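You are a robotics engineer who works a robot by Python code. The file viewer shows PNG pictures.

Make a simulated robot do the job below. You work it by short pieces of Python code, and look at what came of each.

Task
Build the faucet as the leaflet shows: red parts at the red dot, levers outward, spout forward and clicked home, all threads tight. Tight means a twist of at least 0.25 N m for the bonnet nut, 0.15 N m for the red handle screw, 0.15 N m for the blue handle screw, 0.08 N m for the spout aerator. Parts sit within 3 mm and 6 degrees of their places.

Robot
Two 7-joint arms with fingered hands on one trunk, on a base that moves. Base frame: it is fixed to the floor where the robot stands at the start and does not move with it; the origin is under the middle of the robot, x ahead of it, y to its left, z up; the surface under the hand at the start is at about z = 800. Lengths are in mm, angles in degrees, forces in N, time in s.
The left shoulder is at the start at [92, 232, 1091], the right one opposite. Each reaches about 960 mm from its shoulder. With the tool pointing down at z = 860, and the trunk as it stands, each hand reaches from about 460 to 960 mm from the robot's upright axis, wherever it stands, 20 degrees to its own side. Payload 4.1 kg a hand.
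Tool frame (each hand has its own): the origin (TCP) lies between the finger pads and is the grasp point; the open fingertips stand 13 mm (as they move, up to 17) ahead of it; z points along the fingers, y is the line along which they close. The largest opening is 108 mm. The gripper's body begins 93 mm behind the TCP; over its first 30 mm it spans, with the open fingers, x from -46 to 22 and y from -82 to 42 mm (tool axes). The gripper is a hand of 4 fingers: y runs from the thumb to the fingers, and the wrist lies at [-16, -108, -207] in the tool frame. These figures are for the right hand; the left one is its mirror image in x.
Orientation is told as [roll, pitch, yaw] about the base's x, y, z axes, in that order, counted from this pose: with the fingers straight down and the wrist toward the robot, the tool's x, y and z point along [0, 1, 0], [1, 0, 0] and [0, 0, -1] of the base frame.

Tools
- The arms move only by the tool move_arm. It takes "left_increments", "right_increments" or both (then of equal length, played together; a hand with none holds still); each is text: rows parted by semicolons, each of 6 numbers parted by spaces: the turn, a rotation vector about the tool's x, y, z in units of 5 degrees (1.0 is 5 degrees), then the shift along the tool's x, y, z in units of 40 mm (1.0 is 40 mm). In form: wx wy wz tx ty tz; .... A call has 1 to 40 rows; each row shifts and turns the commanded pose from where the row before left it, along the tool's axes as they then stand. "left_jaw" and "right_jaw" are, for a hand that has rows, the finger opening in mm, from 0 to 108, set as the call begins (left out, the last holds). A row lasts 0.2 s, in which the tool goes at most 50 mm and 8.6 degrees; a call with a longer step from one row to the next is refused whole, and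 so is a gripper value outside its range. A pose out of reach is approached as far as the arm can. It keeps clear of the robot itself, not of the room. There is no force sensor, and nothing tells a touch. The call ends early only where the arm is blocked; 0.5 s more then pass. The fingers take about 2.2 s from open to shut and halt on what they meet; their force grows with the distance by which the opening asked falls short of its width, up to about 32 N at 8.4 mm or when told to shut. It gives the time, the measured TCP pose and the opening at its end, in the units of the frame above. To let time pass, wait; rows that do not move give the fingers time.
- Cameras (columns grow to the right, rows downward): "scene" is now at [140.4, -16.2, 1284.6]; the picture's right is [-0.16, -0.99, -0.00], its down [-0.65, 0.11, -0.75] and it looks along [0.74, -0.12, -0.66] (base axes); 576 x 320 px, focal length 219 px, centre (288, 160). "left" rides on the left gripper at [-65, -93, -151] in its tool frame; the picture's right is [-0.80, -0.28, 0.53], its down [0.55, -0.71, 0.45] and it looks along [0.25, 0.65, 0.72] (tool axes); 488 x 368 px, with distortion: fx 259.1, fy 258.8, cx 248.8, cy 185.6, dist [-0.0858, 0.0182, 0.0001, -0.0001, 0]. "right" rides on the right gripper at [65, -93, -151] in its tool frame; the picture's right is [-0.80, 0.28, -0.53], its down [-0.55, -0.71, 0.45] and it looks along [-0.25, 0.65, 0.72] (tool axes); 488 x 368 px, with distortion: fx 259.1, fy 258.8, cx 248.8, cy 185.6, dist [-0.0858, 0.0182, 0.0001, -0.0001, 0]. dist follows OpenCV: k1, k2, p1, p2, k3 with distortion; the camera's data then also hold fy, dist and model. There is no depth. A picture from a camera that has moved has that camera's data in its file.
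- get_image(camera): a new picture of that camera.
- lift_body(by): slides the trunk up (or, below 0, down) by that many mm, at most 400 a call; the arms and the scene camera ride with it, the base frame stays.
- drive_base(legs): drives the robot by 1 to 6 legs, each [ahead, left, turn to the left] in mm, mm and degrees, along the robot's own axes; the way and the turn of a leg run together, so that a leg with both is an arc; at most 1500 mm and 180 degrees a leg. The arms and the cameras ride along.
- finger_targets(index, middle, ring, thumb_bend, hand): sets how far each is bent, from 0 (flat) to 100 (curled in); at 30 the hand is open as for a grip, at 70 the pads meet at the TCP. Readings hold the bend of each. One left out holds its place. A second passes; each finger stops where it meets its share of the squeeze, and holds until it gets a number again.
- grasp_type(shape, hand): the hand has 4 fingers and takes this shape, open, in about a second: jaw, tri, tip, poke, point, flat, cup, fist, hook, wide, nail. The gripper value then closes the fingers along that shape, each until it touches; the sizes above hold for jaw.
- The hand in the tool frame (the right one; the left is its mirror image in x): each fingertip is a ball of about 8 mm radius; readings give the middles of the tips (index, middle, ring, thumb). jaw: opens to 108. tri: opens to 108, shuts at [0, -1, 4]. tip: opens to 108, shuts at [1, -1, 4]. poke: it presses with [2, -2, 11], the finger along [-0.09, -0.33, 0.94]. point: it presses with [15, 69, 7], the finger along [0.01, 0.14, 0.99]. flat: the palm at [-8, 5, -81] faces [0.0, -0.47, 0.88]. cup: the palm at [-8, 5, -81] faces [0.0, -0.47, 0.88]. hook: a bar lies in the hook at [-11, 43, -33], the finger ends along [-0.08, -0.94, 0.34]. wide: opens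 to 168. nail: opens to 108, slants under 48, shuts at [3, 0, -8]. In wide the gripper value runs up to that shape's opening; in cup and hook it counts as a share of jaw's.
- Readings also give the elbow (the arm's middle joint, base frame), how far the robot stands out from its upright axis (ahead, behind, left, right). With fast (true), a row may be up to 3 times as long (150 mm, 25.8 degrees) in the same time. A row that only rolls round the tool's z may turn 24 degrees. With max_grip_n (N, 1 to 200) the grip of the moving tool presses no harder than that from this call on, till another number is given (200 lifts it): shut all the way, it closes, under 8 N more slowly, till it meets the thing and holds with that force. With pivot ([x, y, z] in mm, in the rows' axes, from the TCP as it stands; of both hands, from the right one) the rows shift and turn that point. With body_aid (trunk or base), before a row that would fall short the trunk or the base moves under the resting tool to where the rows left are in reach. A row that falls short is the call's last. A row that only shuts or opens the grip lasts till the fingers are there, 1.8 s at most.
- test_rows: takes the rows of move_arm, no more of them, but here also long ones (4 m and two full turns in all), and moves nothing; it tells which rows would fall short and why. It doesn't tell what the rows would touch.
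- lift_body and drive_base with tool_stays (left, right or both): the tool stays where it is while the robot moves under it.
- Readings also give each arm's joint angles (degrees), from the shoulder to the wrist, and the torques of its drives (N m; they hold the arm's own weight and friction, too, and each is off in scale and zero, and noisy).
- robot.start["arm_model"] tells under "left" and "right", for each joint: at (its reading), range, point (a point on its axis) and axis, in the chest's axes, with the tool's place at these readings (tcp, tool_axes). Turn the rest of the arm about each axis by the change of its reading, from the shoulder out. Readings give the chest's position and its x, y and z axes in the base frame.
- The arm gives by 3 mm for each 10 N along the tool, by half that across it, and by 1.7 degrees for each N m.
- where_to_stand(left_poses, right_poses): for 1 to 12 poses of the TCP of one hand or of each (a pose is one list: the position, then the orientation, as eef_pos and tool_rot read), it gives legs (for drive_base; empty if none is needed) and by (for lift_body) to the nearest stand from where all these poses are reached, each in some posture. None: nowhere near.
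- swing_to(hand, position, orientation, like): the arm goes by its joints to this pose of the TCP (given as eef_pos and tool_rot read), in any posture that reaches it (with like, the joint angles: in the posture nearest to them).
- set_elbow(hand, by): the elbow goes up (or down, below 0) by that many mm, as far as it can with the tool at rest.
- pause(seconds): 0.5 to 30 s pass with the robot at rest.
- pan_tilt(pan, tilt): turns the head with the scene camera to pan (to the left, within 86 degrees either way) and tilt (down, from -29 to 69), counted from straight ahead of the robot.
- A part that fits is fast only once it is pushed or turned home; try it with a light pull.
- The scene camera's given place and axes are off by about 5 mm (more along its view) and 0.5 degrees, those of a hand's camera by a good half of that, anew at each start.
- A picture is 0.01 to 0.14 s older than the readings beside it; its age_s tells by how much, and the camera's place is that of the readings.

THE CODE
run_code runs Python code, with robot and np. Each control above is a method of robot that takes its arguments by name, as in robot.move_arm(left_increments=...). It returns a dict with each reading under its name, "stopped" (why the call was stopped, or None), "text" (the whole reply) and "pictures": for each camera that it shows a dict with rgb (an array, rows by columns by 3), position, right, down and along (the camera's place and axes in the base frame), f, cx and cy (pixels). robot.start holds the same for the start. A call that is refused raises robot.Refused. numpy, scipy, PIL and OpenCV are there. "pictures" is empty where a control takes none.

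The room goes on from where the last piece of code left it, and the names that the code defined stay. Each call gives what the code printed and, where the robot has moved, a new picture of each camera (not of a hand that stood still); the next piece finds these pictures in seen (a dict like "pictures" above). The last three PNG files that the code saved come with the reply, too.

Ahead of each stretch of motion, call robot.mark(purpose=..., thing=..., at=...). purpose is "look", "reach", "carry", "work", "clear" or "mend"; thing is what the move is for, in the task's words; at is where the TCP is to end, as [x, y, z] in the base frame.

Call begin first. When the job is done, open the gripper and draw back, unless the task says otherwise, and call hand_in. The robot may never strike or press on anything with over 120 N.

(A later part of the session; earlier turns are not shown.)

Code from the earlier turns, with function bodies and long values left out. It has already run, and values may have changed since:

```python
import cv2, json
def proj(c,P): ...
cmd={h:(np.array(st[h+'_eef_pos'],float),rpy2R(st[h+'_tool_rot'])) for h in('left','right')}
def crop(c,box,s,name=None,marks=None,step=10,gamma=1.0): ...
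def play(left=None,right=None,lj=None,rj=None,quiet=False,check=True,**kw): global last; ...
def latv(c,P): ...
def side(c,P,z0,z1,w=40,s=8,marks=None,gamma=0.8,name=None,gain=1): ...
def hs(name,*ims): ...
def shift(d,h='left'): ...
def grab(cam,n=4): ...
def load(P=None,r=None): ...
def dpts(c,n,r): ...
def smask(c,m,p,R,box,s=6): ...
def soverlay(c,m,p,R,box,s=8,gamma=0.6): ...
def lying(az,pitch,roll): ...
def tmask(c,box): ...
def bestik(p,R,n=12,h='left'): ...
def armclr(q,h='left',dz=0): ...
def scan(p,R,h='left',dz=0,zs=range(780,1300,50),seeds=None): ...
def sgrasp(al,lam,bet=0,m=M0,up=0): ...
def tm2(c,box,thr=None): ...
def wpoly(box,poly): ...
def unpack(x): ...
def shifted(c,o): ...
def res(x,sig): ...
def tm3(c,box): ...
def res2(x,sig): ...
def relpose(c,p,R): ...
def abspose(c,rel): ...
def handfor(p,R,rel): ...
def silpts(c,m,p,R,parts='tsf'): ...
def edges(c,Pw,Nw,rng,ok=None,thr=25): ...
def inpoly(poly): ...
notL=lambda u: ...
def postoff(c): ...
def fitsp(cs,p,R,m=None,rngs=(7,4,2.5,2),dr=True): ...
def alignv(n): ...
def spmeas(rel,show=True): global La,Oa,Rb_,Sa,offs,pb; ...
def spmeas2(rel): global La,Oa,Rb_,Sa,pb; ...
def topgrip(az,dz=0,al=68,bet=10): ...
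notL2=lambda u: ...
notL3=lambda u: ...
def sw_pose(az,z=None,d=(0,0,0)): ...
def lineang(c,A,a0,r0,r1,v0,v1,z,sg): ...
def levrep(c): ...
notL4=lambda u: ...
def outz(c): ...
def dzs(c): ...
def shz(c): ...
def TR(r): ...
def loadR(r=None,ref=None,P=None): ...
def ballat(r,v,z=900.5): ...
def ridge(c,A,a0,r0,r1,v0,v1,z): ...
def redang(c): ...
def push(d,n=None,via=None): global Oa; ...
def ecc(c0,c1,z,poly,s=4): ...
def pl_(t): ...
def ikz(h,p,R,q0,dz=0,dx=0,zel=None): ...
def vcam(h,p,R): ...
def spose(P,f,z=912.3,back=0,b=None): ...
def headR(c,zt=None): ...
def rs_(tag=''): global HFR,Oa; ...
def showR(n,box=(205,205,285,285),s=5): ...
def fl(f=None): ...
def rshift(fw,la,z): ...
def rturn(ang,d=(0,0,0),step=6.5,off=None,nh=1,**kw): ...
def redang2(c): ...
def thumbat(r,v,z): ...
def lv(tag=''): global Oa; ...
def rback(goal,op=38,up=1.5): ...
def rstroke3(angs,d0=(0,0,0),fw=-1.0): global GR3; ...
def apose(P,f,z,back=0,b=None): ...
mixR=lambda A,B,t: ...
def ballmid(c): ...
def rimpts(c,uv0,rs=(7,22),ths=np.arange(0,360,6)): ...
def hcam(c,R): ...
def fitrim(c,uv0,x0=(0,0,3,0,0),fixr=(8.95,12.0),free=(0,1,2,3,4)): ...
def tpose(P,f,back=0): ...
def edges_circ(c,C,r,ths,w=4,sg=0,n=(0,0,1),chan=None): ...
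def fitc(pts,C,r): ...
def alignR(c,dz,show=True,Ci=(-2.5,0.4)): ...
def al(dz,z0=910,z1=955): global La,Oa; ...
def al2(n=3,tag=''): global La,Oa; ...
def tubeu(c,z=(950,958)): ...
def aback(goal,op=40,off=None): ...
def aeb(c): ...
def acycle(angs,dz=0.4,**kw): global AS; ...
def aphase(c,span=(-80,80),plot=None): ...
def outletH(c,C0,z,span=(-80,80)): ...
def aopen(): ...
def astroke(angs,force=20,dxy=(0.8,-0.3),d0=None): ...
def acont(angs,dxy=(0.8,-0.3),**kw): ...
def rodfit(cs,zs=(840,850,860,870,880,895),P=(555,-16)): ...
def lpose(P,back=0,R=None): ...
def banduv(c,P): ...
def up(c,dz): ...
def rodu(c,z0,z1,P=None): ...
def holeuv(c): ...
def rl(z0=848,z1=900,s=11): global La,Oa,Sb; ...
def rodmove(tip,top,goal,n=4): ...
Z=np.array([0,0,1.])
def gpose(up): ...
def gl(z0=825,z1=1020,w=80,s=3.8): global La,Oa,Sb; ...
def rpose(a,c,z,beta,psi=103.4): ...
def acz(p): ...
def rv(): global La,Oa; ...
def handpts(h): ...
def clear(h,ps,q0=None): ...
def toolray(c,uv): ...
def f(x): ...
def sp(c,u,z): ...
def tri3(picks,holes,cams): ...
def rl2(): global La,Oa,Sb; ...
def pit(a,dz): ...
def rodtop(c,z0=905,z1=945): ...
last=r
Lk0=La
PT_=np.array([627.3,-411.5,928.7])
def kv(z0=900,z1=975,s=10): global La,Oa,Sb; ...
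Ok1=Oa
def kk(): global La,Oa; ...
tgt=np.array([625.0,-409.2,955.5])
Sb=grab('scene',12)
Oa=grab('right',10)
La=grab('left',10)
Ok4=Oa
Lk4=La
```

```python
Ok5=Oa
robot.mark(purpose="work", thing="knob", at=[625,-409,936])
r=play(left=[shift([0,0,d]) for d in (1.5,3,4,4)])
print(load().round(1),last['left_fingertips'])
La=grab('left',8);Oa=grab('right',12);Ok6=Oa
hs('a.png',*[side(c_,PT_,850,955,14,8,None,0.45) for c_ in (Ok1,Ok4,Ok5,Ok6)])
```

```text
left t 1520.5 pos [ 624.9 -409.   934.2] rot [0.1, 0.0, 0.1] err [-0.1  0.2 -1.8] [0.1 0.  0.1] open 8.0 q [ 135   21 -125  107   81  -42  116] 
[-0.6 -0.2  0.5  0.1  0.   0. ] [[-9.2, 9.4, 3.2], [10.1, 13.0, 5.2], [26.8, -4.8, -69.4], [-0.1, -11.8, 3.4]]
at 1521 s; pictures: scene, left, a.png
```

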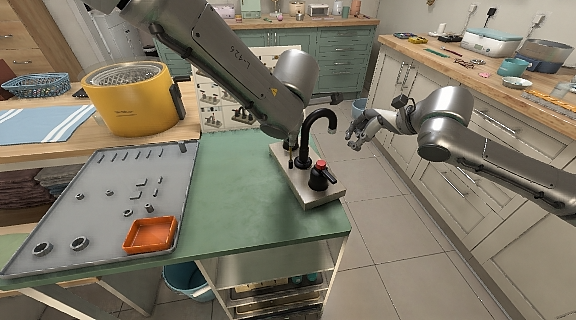

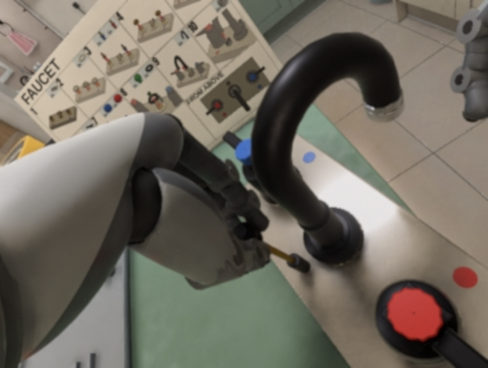

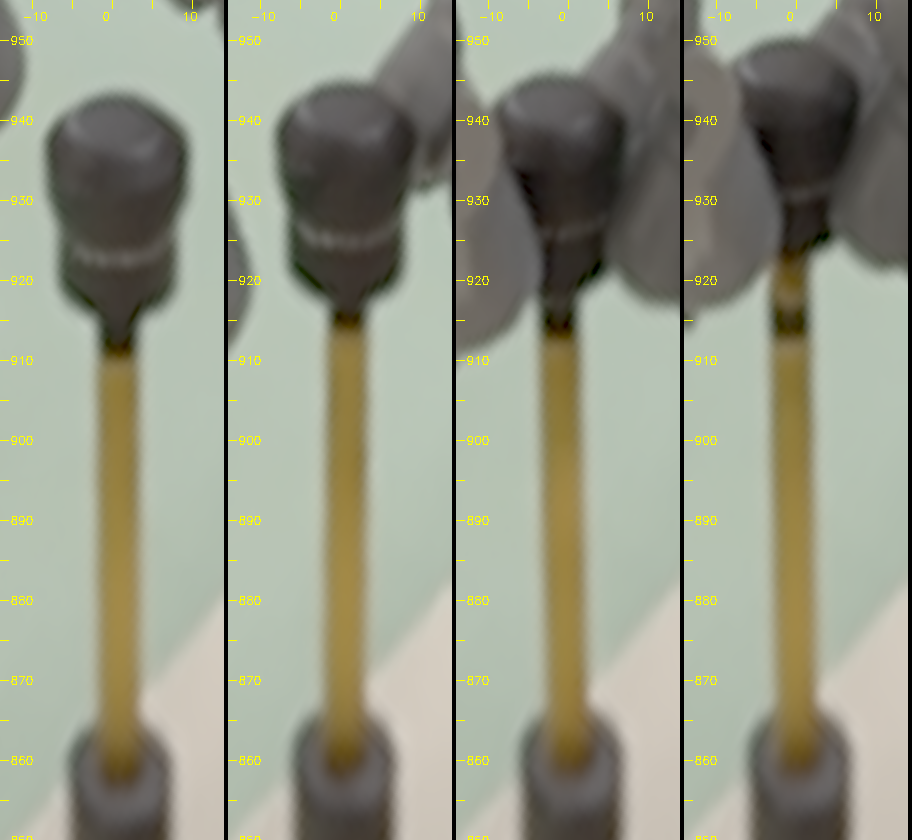

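```python
robot.mark(purpose="work", thing="knob", at=[626,-411,949])
r=play(left=[shift(d) for d in ([0.8,-1.8,0.5],[0.8,-1.8,4],[0.8,-1.8,9],[0.8,-1.8,14])])
print(load().round(1),last['left_fingertips'])
kv(900,965,11)
print(rodu(Oa,870,905),rodu(Sb,870,898),rodu(La,875,905))
```

```text
left t 1522.0 pos [ 625.8 -410.8  951.4] rot [0.1, 0.0, 0.2] err [0.  0.2 1.4] [0.1 0.  0.2] open 8.0 q [ 136   22 -124  106   84  -43  114] 
[-0.2 -0.4 -0.   0.2  0.1  0.1] [[-9.0, 8.3, 3.9], [10.2, 12.1, 3.9], [26.9, -5.3, -70.3], [0.3, -13.2, 2.8]]
knob base [-1.1 -0.3  8.2]
[-0.    0.59] [ 0.02 -2.44] [-0.   -1.33]
at 1522 s; pictures: scene, left, a.png
```

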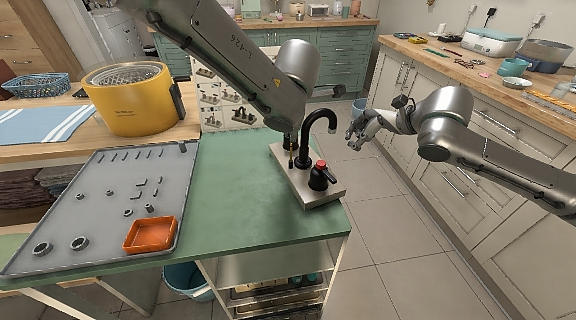

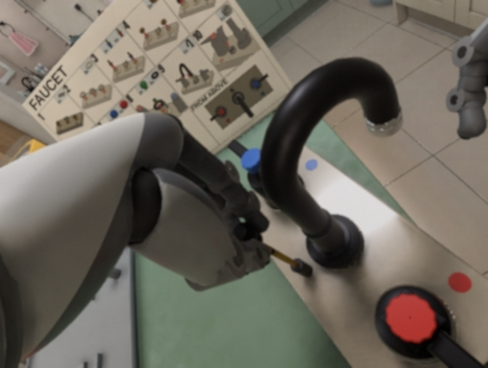

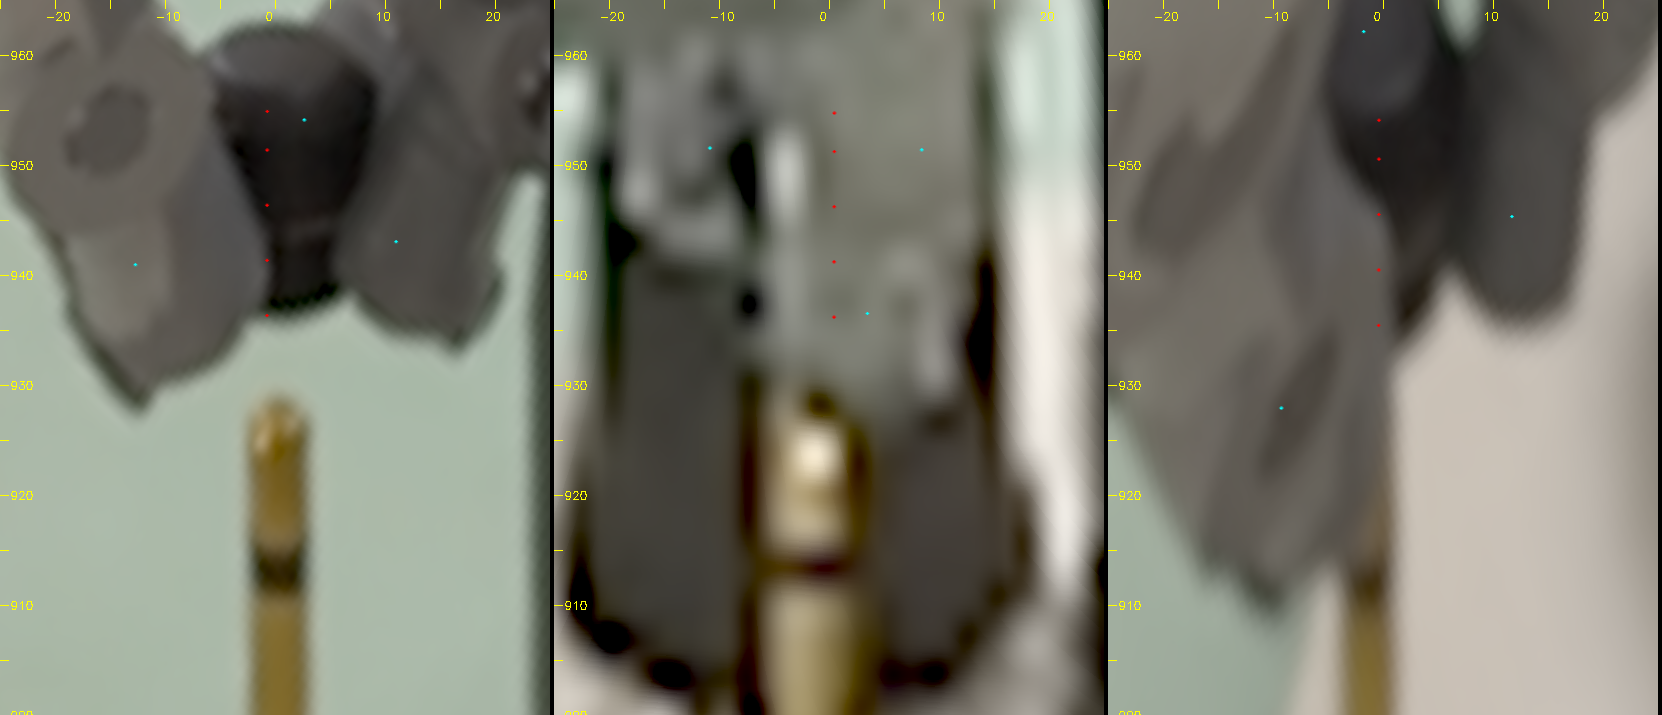

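```python
robot.mark(purpose="work", thing="knob", at=[625,-410,932])
r=play(left=[shift([-0.4*k,1.0*k,-d]) for k,d in ((0.6,4),(1,9),(1,12),(1,14.5),(1,17),(1,19),(1,19))])
print(load().round(1),last['left_fingertips'])
kv(895,955,12)
```

```text
left t 1523.9 pos [ 627.6 -409.6  932.4] rot [0.1, -0.1, 0.1] err [2.2 0.4 1.4] [ 0.1 -0.1  0.1] open 7.8 q [ 134   21 -125  107   81  -42  117] 
[-1.1  1.1 -4.7 -0.1  0.1 -0. ] [[-9.0, 8.3, 3.9], [9.3, 12.1, 4.7], [26.9, -5.3, -70.3], [-0.1, -11.9, 4.0]]
knob base [ 0.8  2.6 -7.9]
at 1524 s; pictures: scene, left, a.png
```

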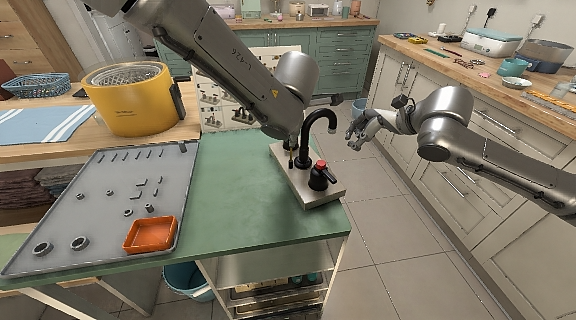

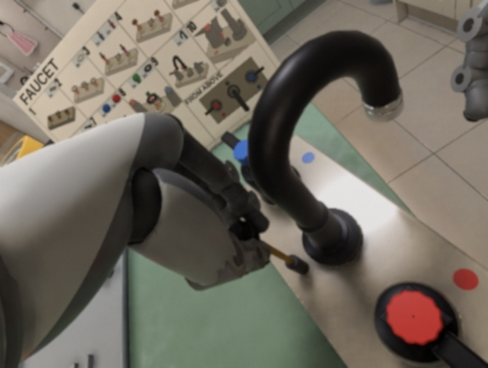

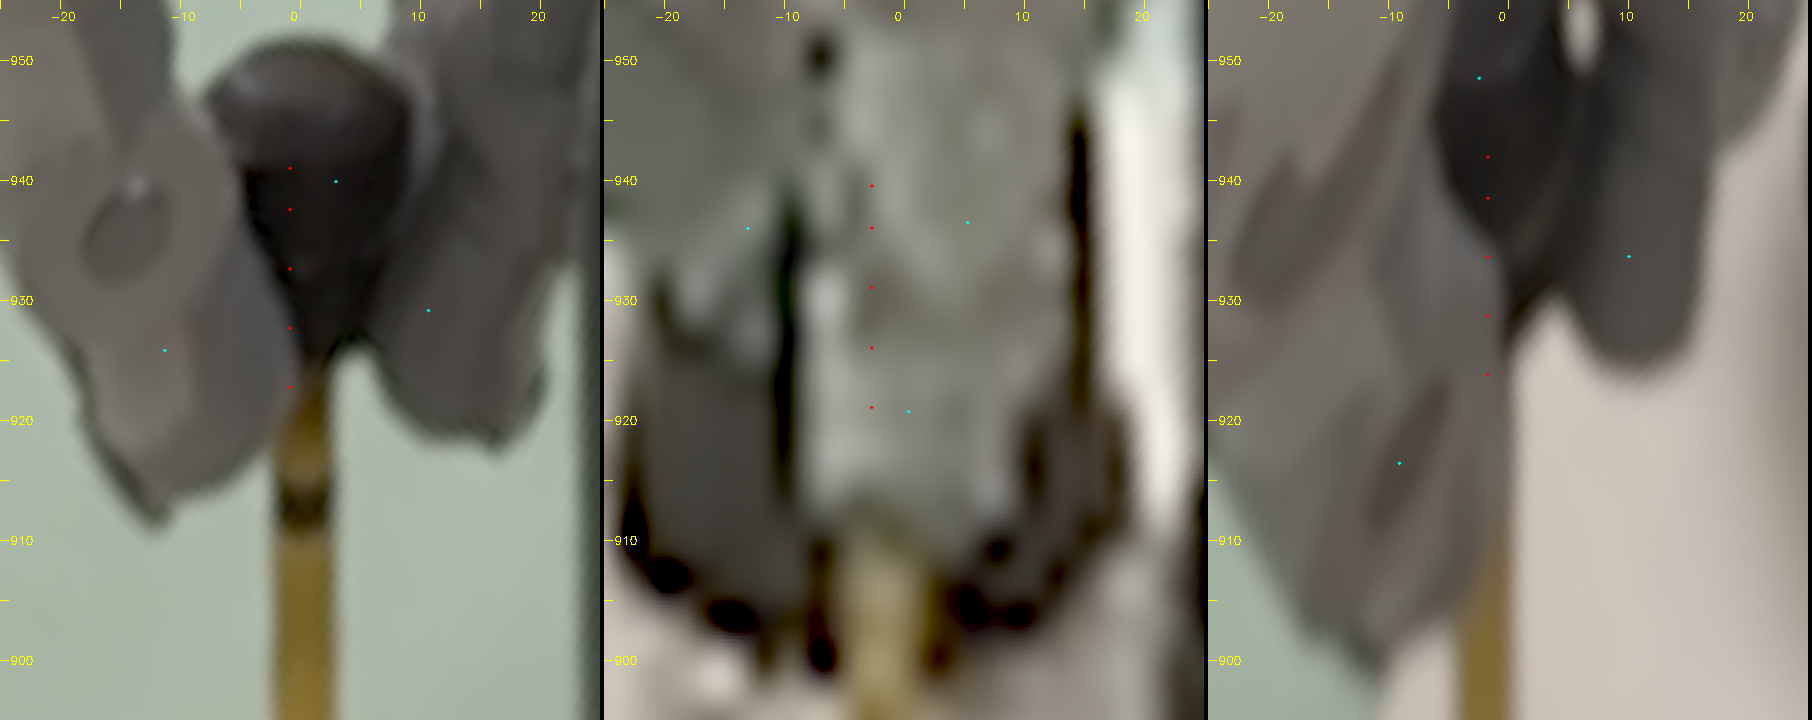

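```python
Ok7=Oa;Lk7=La
robot.mark(purpose="mend", thing="knob", at=[624,-412,935])
r=play(left=[shift(d) for d in ([0,0,2],[-0.5,-0.6,4],[-1.9,-2.3,4.3])],lj=0,max_grip_n=4)
print(load().round(1),last['left_fingertips'])
kv(895,965,11)
print(rodu(Oa,870,905),rodu(Sb,870,898),rodu(La,875,905))
hs('b.png',crop(Lk0,(220,205,285,275),8,step=10,gamma=0.45),crop(Lk7,(220,205,285,275),8,step=10,gamma=0.45),crop(La,(220,205,285,275),8,step=10,gamma=0.45))
```

```text
left t 1525.0 pos [ 624.9 -412.7  935.9] rot [0.1, 0.0, 0.1] err [ 1.4 -0.4  0.6] [0.1 0.  0.1] open 6.7 q [ 135   21 -125  107   82  -42  116] 
[-0.  -0.4 -0.2  0.1  0.1  0.1] [[-8.1, 9.5, 3.5], [9.2, 11.8, 4.8], [27.1, -6.4, -68.1], [0.2, -13.1, 3.1]]
knob base [-1.  -0.3 -5.6]
[-0.    0.73] [ 0.03 -3.16] [ 0.02 -1.26]
at 1525 s; pictures: scene, a.png, b.png
```

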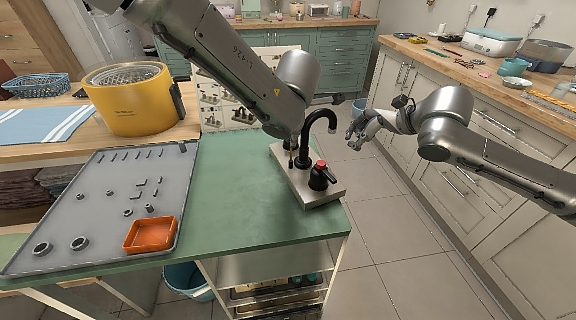

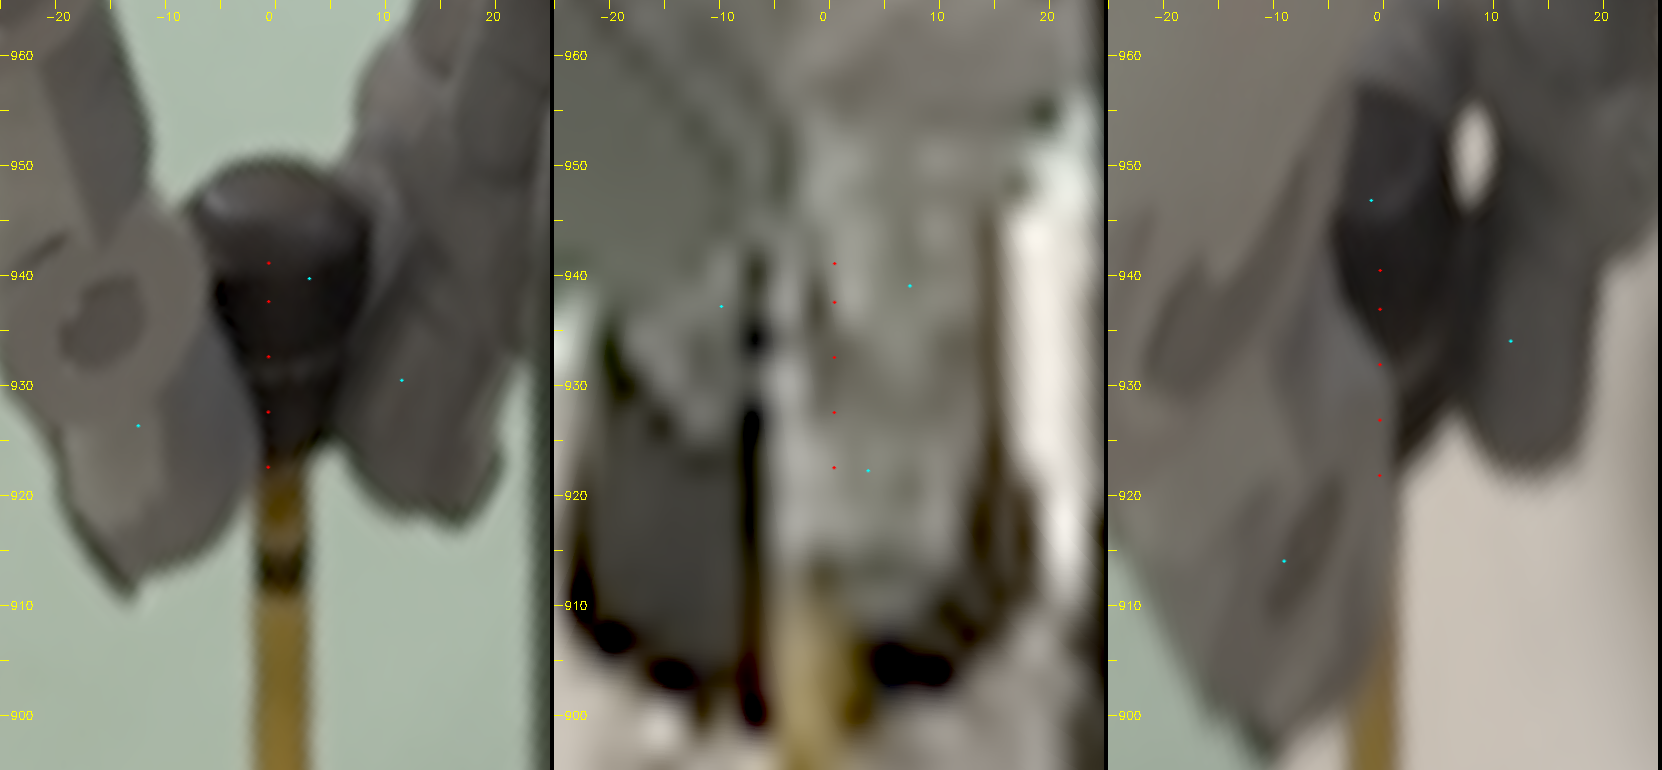

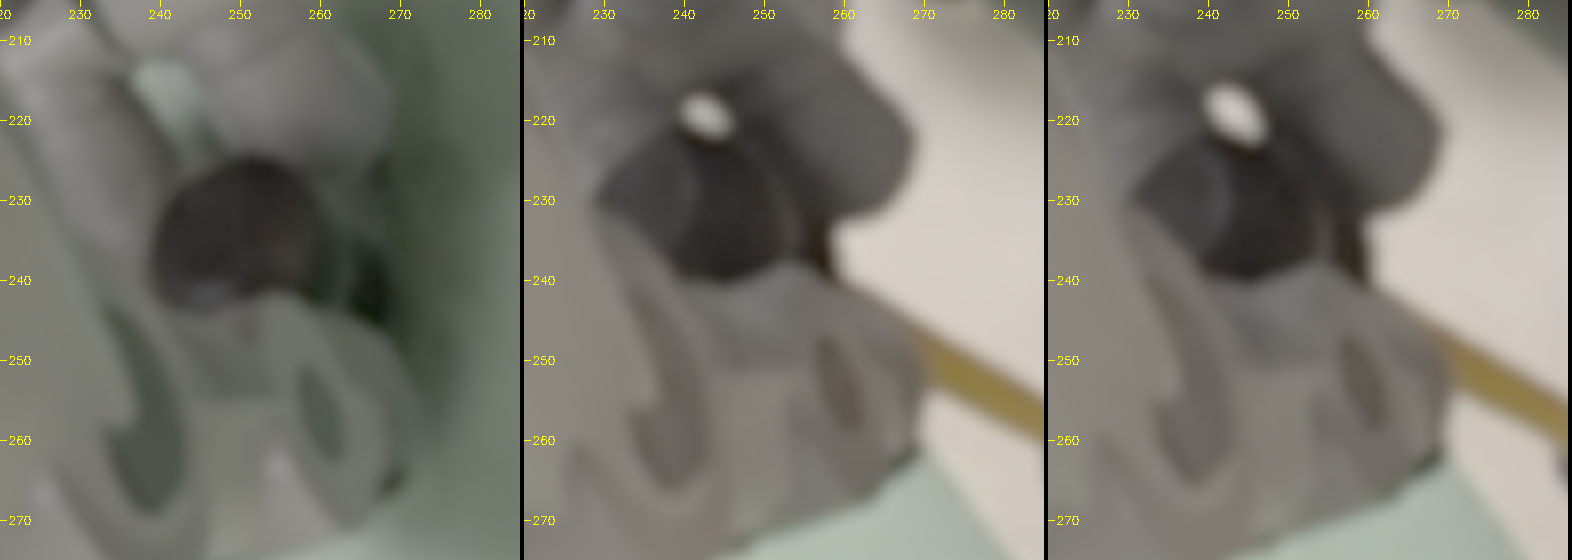

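```python
Ok8=Oa;Lk8=La
robot.mark(purpose="work", thing="knob", at=[624,-412,932])
r=play(left=[shift([0.3,0.2,-d]) for d in (1.5,3,4)])
print(load().round(1),last['left_fingertips'])
La=grab('left',8);Oa=grab('right',12)
hs('a.png',*[side(c_,PT_,850,960,14,7,None,0.45) for c_ in (Ok1,Ok7,Ok8,Oa,Lk4,Lk7,Lk8,La)])
hs('b.png',crop(Lk7,(220,205,285,275),8,step=10,gamma=0.45),crop(Lk8,(220,205,285,275),8,step=10,gamma=0.45),crop(La,(220,205,285,275),8,step=10,gamma=0.45))
```

```text
left t 1526.1 pos [ 625.  -412.5  933.4] rot [0.1, -0.1, 0.1] err [ 1.2 -0.4  2.1] [ 0.1 -0.1  0.1] open 7.7 q [ 134   20 -125  107   81  -42  117] 
[-1.4  0.1 -3.   0.1  0.1  0.2] [[-8.6, 7.6, 4.3], [8.8, 12.5, 3.5], [27.1, -6.4, -68.1], [0.2, -13.1, 3.1]]
at 1526 s; pictures: scene, a.png, b.png
```

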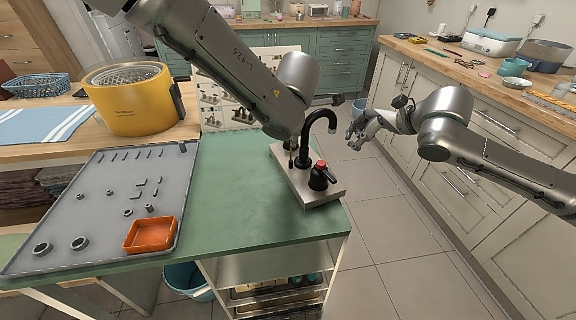

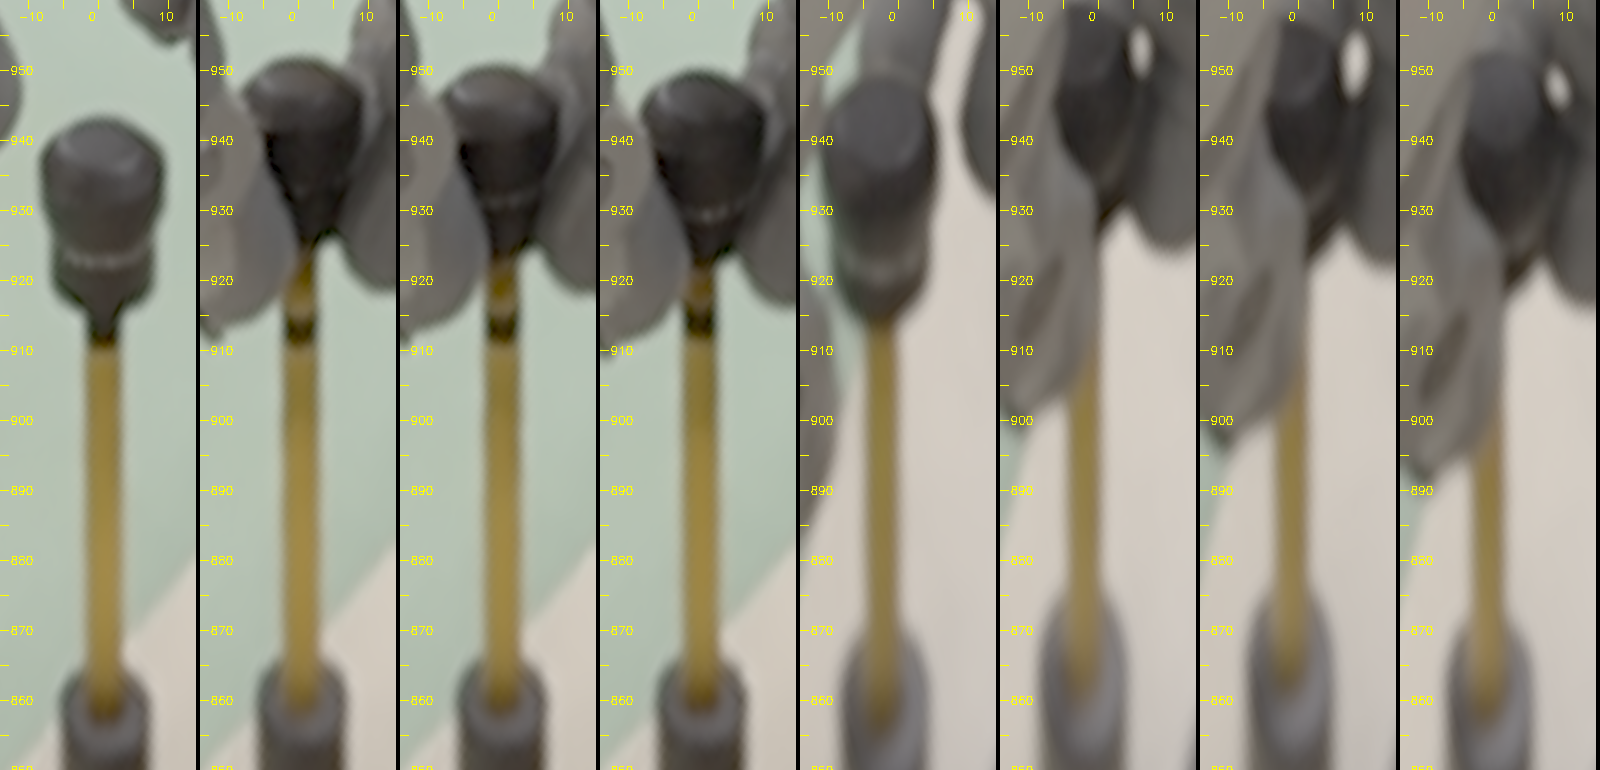

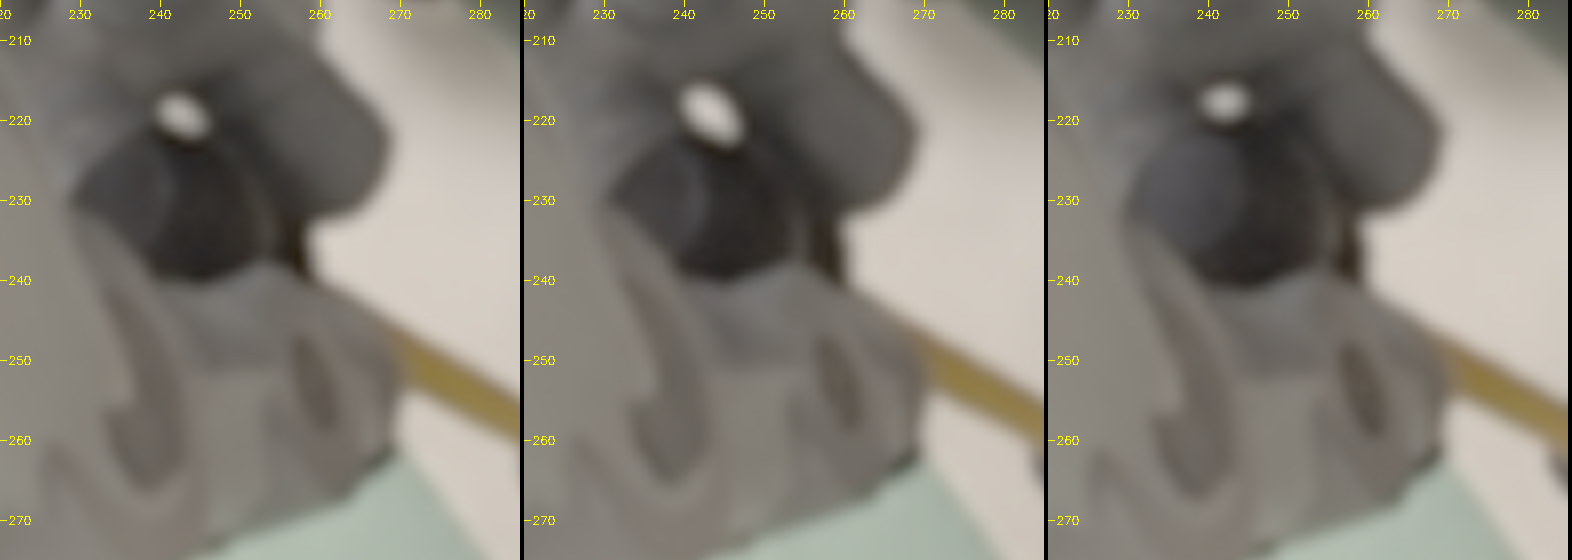

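```python
Ok9=Oa;Lk9=La
robot.mark(purpose="mend", thing="knob", at=[625,-411,936])
r=play(left=[shift(d) for d in ([0,0,2],[0.1,0.5,3.8],[0.35,1.35,4.0])])
print(load().round(1),last['left_fingertips'])
La=grab('left',12);Oa=grab('right',16);Sb=grab('scene',12)
hs('a.png',*[side(c_,PT_,900,960,14,13,None,0.42) for c_ in (Ok9,Oa,Lk9,La)])
print(rodu(Oa,870,905),rodu(Ok9,870,905),rodu(La,875,898),rodu(Lk9,875,898))
```

```text
left t 1527.2 pos [ 623.7 -411.1  935.3] rot [0.1, 0.0, 0.1] err [-0.45 -0.35  0.  ] [0.1 0.  0.1] open 6.5 q [ 135   21 -125  107   81  -42  116] 
[-0.4  0.1  1.5  0.   0.1  0. ] [[-8.6, 7.6, 4.3], [9.5, 10.8, 4.6], [27.1, -6.4, -68.1], [0.2, -13.1, 3.1]]
[0.   0.66] [-0.    0.52] [ 0.01 -1.92] [ 0.01 -1.66]
at 1527 s; pictures: scene, a.png
```

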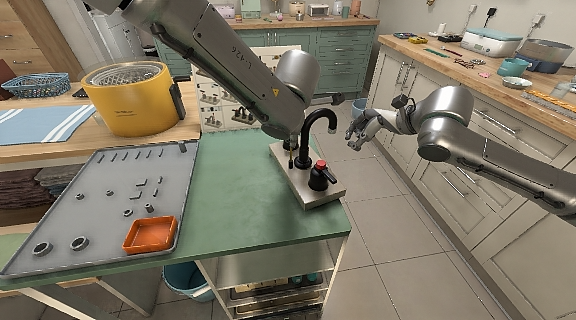

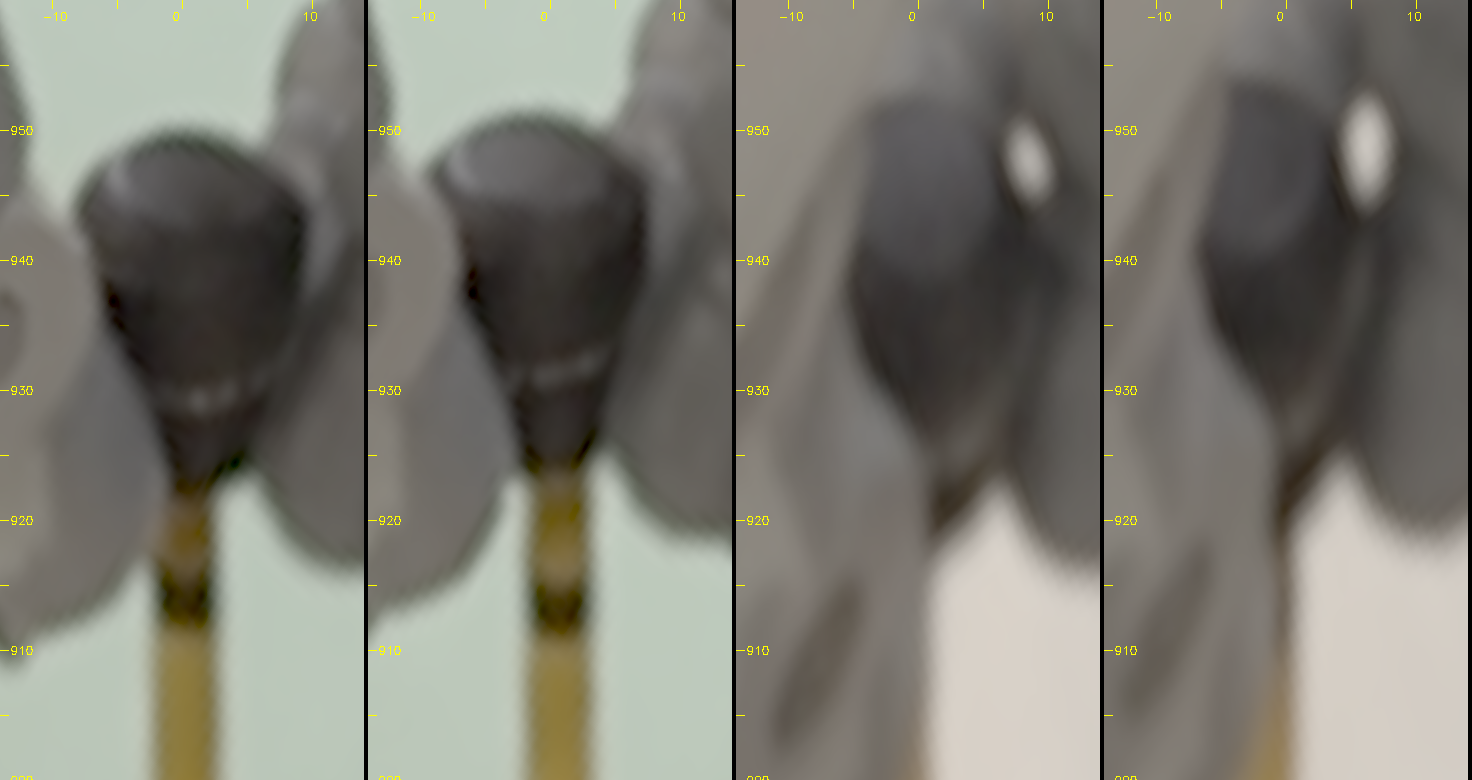

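```python
Ok10=Oa;Lk10=La
robot.mark(purpose="work", thing="knob", at=[625,-411,932])
r=play(left=[shift(d) for d in ([0.9,0,-0.5],[0.9,0,-2],[0.9,0,-3.5],[0.9,0,-4.3])])
print(load().round(1),last['left_fingertips'])
La=grab('left',12);Oa=grab('right',16)
hs('a.png',*[side(c_,PT_,900,960,14,13,None,0.42) for c_ in (Ok10,Oa,Lk10,La)])
```

```text
left t 1528.5 pos [ 624.9 -410.8  933. ] rot [0.1, -0.1, 0.1] err [-0.15 -0.05  2.  ] [ 0.1 -0.1  0.1] open 8.3 q [ 134   21 -125  107   81  -42  117] 
[-0.3 -0.3 -2.4  0.1  0.   0. ] [[-8.8, 8.5, 4.0], [9.7, 11.8, 4.0], [27.1, -6.4, -68.1], [0.2, -13.1, 3.1]]
at 1528 s; pictures: scene, a.png
```

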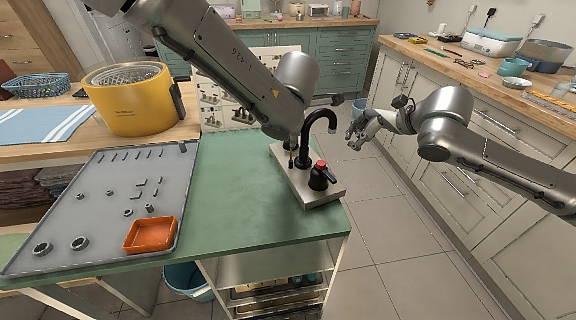

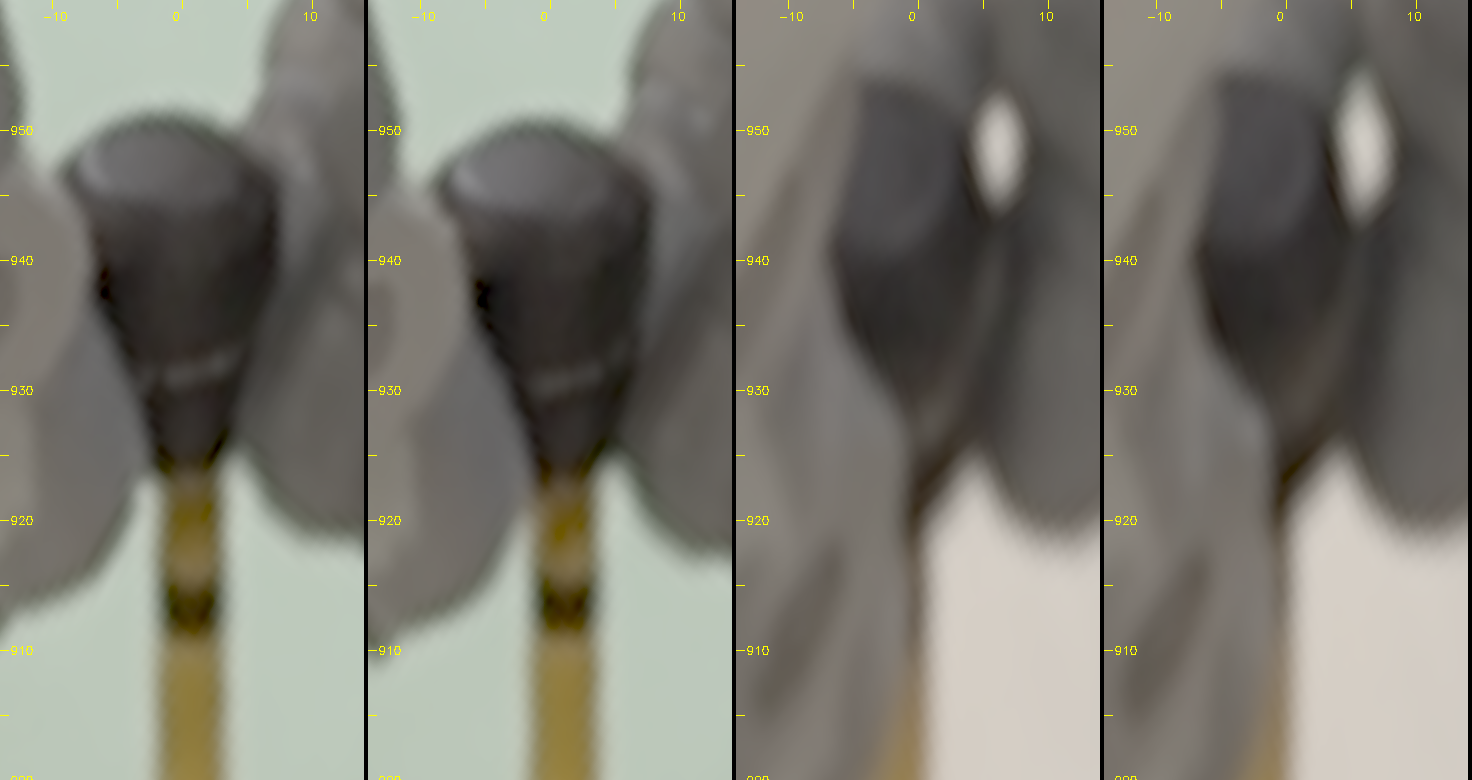

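```python
Ok11=Oa;Lk11=La
hs('a.png',*[side(c_,PT_,845,958,12,8,None,0.42) for c_ in (Ok1,Ok4,Ok7,Ok9,Ok11,Lk4,Lk7,Lk9,Lk11)])
def sv(c,z0,z1,w=9,s=10):
    e,d=latv(c,PT_);us=np.arange(-w,w,1/s);zs=np.arange(z1,z0,-1/s);U,Zz=np.meshgrid(us,zs);W=np.array([PT_[0],PT_[1],0])+U[...,None]*e+Zz[...,None]*Z
    uv=proj(c,W).astype(np.float32)-0.5;return cv2.remap(np.asarray(c['rgb'],np.float32),uv[...,0],uv[...,1],cv2.INTER_CUBIC)
def reg(c0,c1,z0,z1,w=8,u0=0,m=6,dz0=0):
    A=sv(c0,z0,z1,12)[:,int((12+u0-w)*10):int((12+u0+w)*10)];B=sv(c1,z0-m+dz0,z1+m+dz0,12+m)
    R_=cv2.matchTemplate(np.log(B.clip(3)),np.log(A.clip(3)),cv2.TM_CCOEFF_NORMED);j,i=np.unravel_index(R_.argmax(),R_.shape)
    return round(i/10-m-(12+u0-w),1),round(m-j/10+dz0,1),round(float(R_.max()),2)
for n,c_ in (('1',Ok1),('7',Ok7),('9',Ok9),('11',Ok11)): print('O',n,'guide',reg(Ok4,c_,850,868,9),'band',reg(Ok4,c_,908,915.5,3.5,1))
for n,c_ in (('7',Lk7),('9',Lk9),('11',Lk11)): print('L',n,'guide',reg(Lk4,c_,846,874,8,-2),(np.array(c_['position'])-PT_).round())
print((np.array(Lk4['position'])-PT_).round(),(np.array(Ok4['position'])-PT_).round())
```

```text
O 1 guide (np.float64(0.6), np.float64(-1.4), 1.0) band (np.float64(-0.2), np.float64(-3.3), 0.99)
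O 7 guide (np.float64(0.0), np.float64(0.1), 0.99) band (np.float64(-0.6), np.float64(-2.8), 0.99)
O 9 guide (np.float64(0.0), np.float64(0.1), 1.0) band (np.float64(-0.6), np.float64(-2.0), 0.99)
O 11 guide (np.float64(0.1), np.float64(0.1), 0.99) band (np.float64(0.2), np.float64(-2.1), 0.99)
L 7 guide (np.float64(-0.1), np.float64(5.4), 0.99) [-93. -62. 154.]
L 9 guide (np.float64(0.8), np.float64(1.8), 0.99) [-95. -66. 152.]
L 11 guide (np.float64(-0.6), np.float64(1.8), 0.99) [-96. -64. 154.]
[-95. -62. 151.] [-126. -179.  157.]
at 1528 s; pictures: a.png
```

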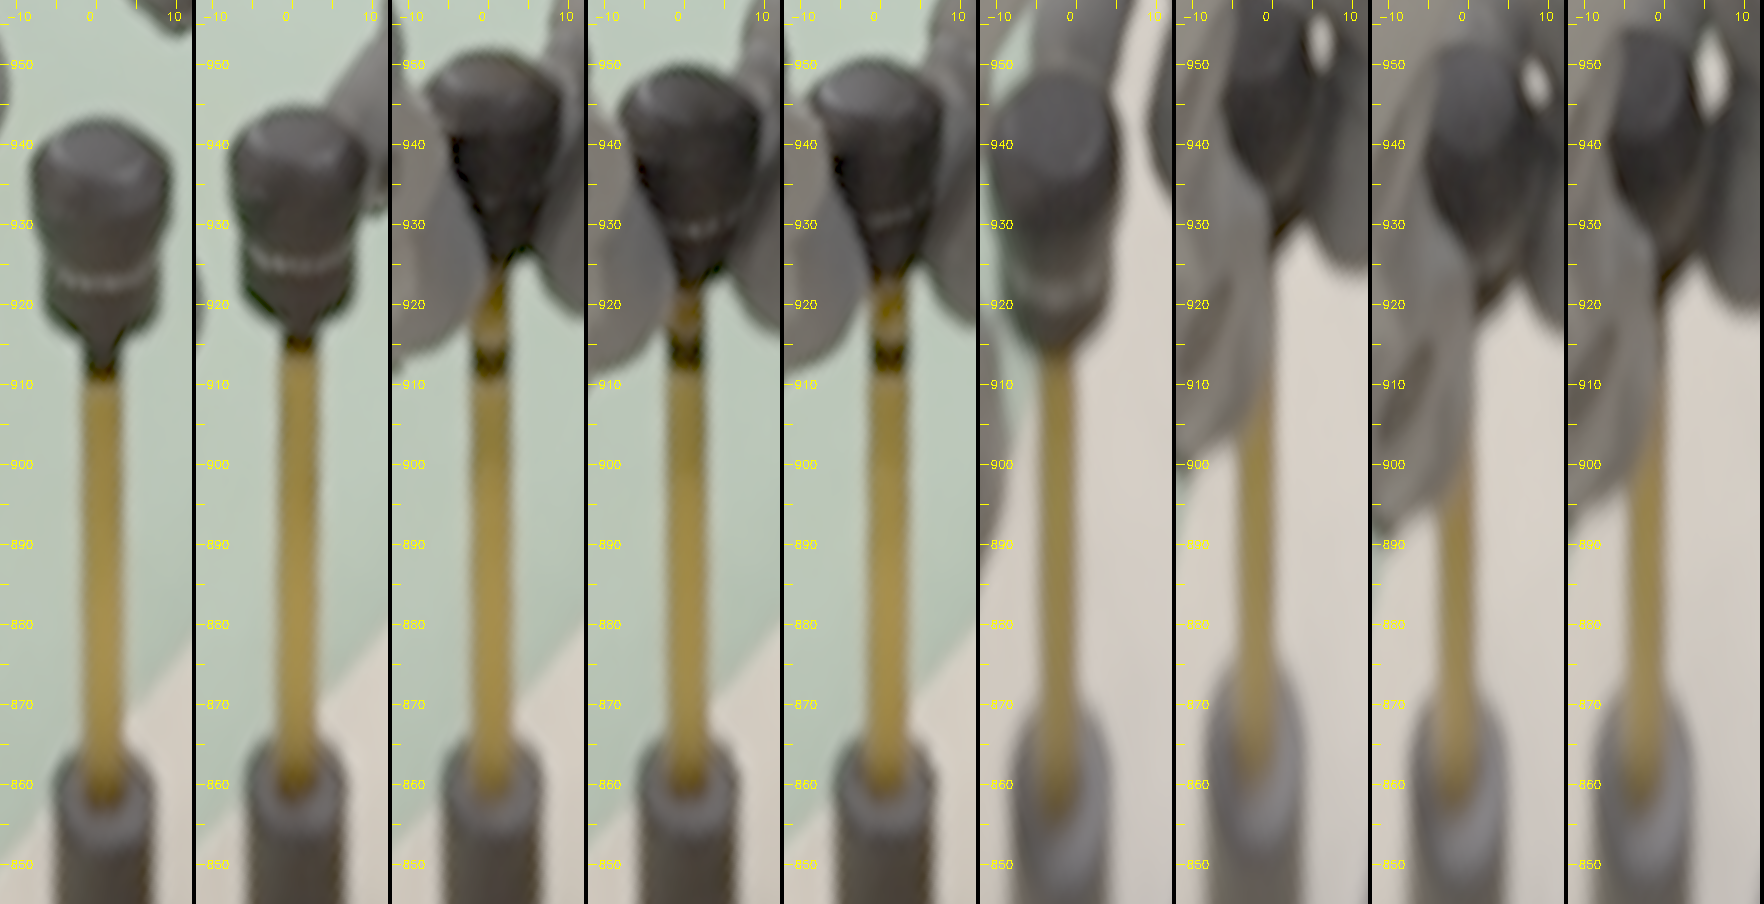

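```python
eO,dO=latv(Oa,PT_)
robot.mark(purpose="work", thing="knob", at=[628,-413,932])
r=play(left=[shift(eO*a-dO*a*0.2+[0,0,-0.1*a]) for a in (0.9,1.8,2.7,3.6)])
print(load().round(1),last['left_fingertips'])
La=grab('left',12);Oa=grab('right',16)
hs('a.png',*[side(c_,PT_,845,958,14,8,None,0.42) for c_ in (Ok11,Oa,Lk11,La)])
print('guide',reg(Ok4,Oa,850,868,9),'band',reg(Ok4,Oa,908,915.5,3.5,1),'Lguide',reg(Lk4,La,846,874,8,-2))
```

```text
left t 1529.8 pos [ 628.4 -413.4  930.7] rot [0.1, 0.0, 0.1] err [0.82 0.01 0.06] [0.1 0.  0.1] open 6.5 q [ 134   20 -125  106   81  -42  116] 
[-1.9 -0.   2.1  0.1 -0.   0.1] [[-8.8, 8.5, 4.0], [10.1, 11.9, 4.6], [27.1, -6.4, -68.1], [0.2, -13.1, 3.1]]
guide (np.float64(-0.2), np.float64(0.3), 0.98) band (np.float64(1.9), np.float64(-2.5), 0.98) Lguide (np.float64(0.3), np.float64(0.2), 0.98)
at 1530 s; pictures: scene, left, a.png
```

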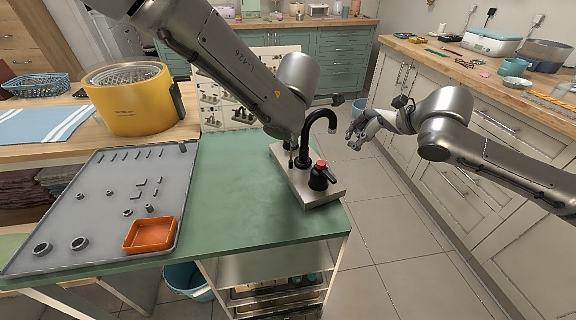

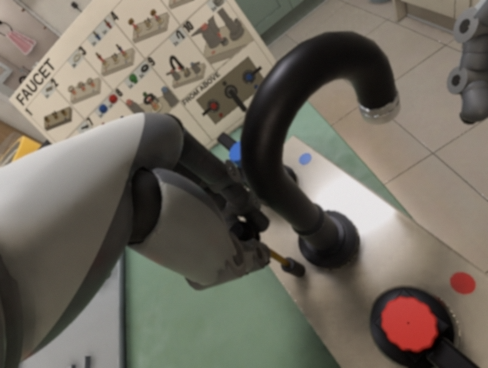

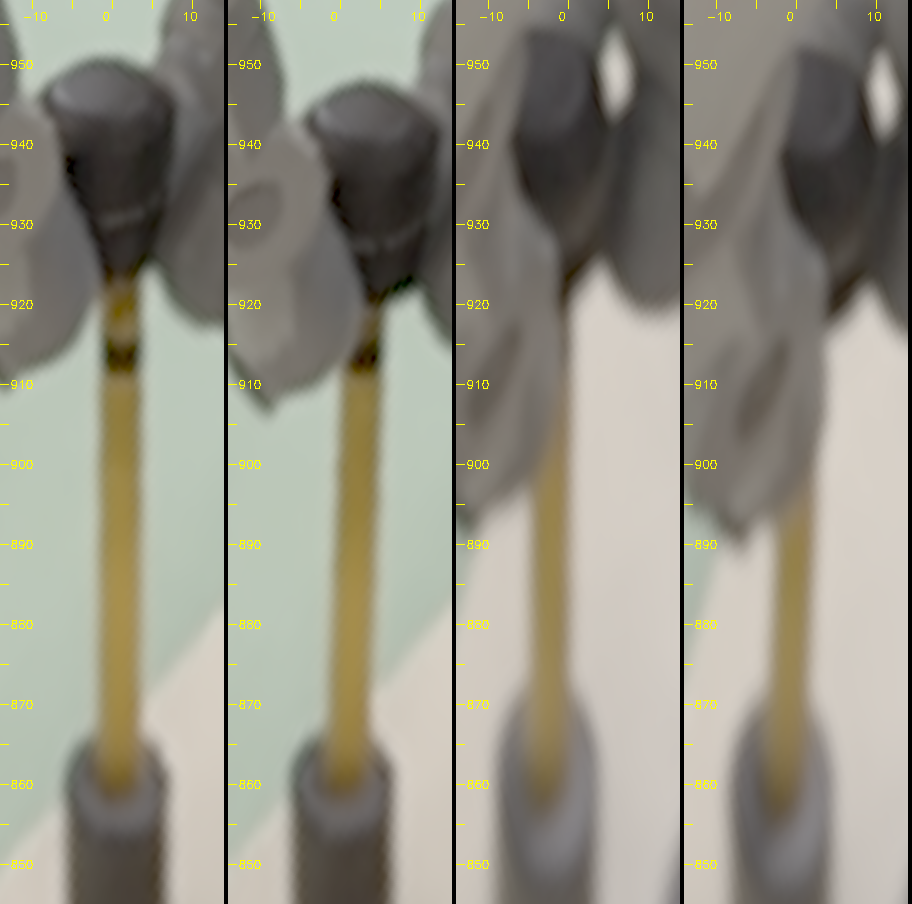

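```python
robot.mark(purpose="work", thing="knob", at=[625,-411,926])
r=play(left=[shift(-eO*a+dO*a*0.15+[0,0,-d]) for a,d in ((0.6,1.5),(1.8,3),(3.0,4.5),(3.2,5.3))])
print(load().round(1),last['left_fingertips'])
La=grab('left',12);Oa=grab('right',16)
hs('a.png',*[side(c_,PT_,845,958,14,8,None,0.42) for c_ in (Ok1,Oa,Lk11,La)])
print('guide',reg(Ok4,Oa,850,868,9),'band',reg(Ok4,Oa,908,915.5,3.5,1),'Lguide',reg(Lk4,La,846,874,8,-2))
```

```text
left t 1531.1 pos [ 627.2 -412.5  926.1] rot [0.1, 0.0, 0.1] err [ 1.96 -1.32  0.76] [0.1 0.  0.1] open 6.0 q [ 134   20 -125  106   80  -42  117] 
[-1.7  0.8  0.5  0.   0.1 -0. ] [[-8.8, 8.5, 4.0], [10.1, 11.9, 4.6], [27.1, -6.4, -68.1], [0.2, -13.1, 3.1]]
guide (np.float64(0.0), np.float64(0.1), 1.0) band (np.float64(0.3), np.float64(-3.7), 0.87) Lguide (np.float64(-0.5), np.float64(3.6), 0.99)
at 1531 s; pictures: scene, left, a.png
```

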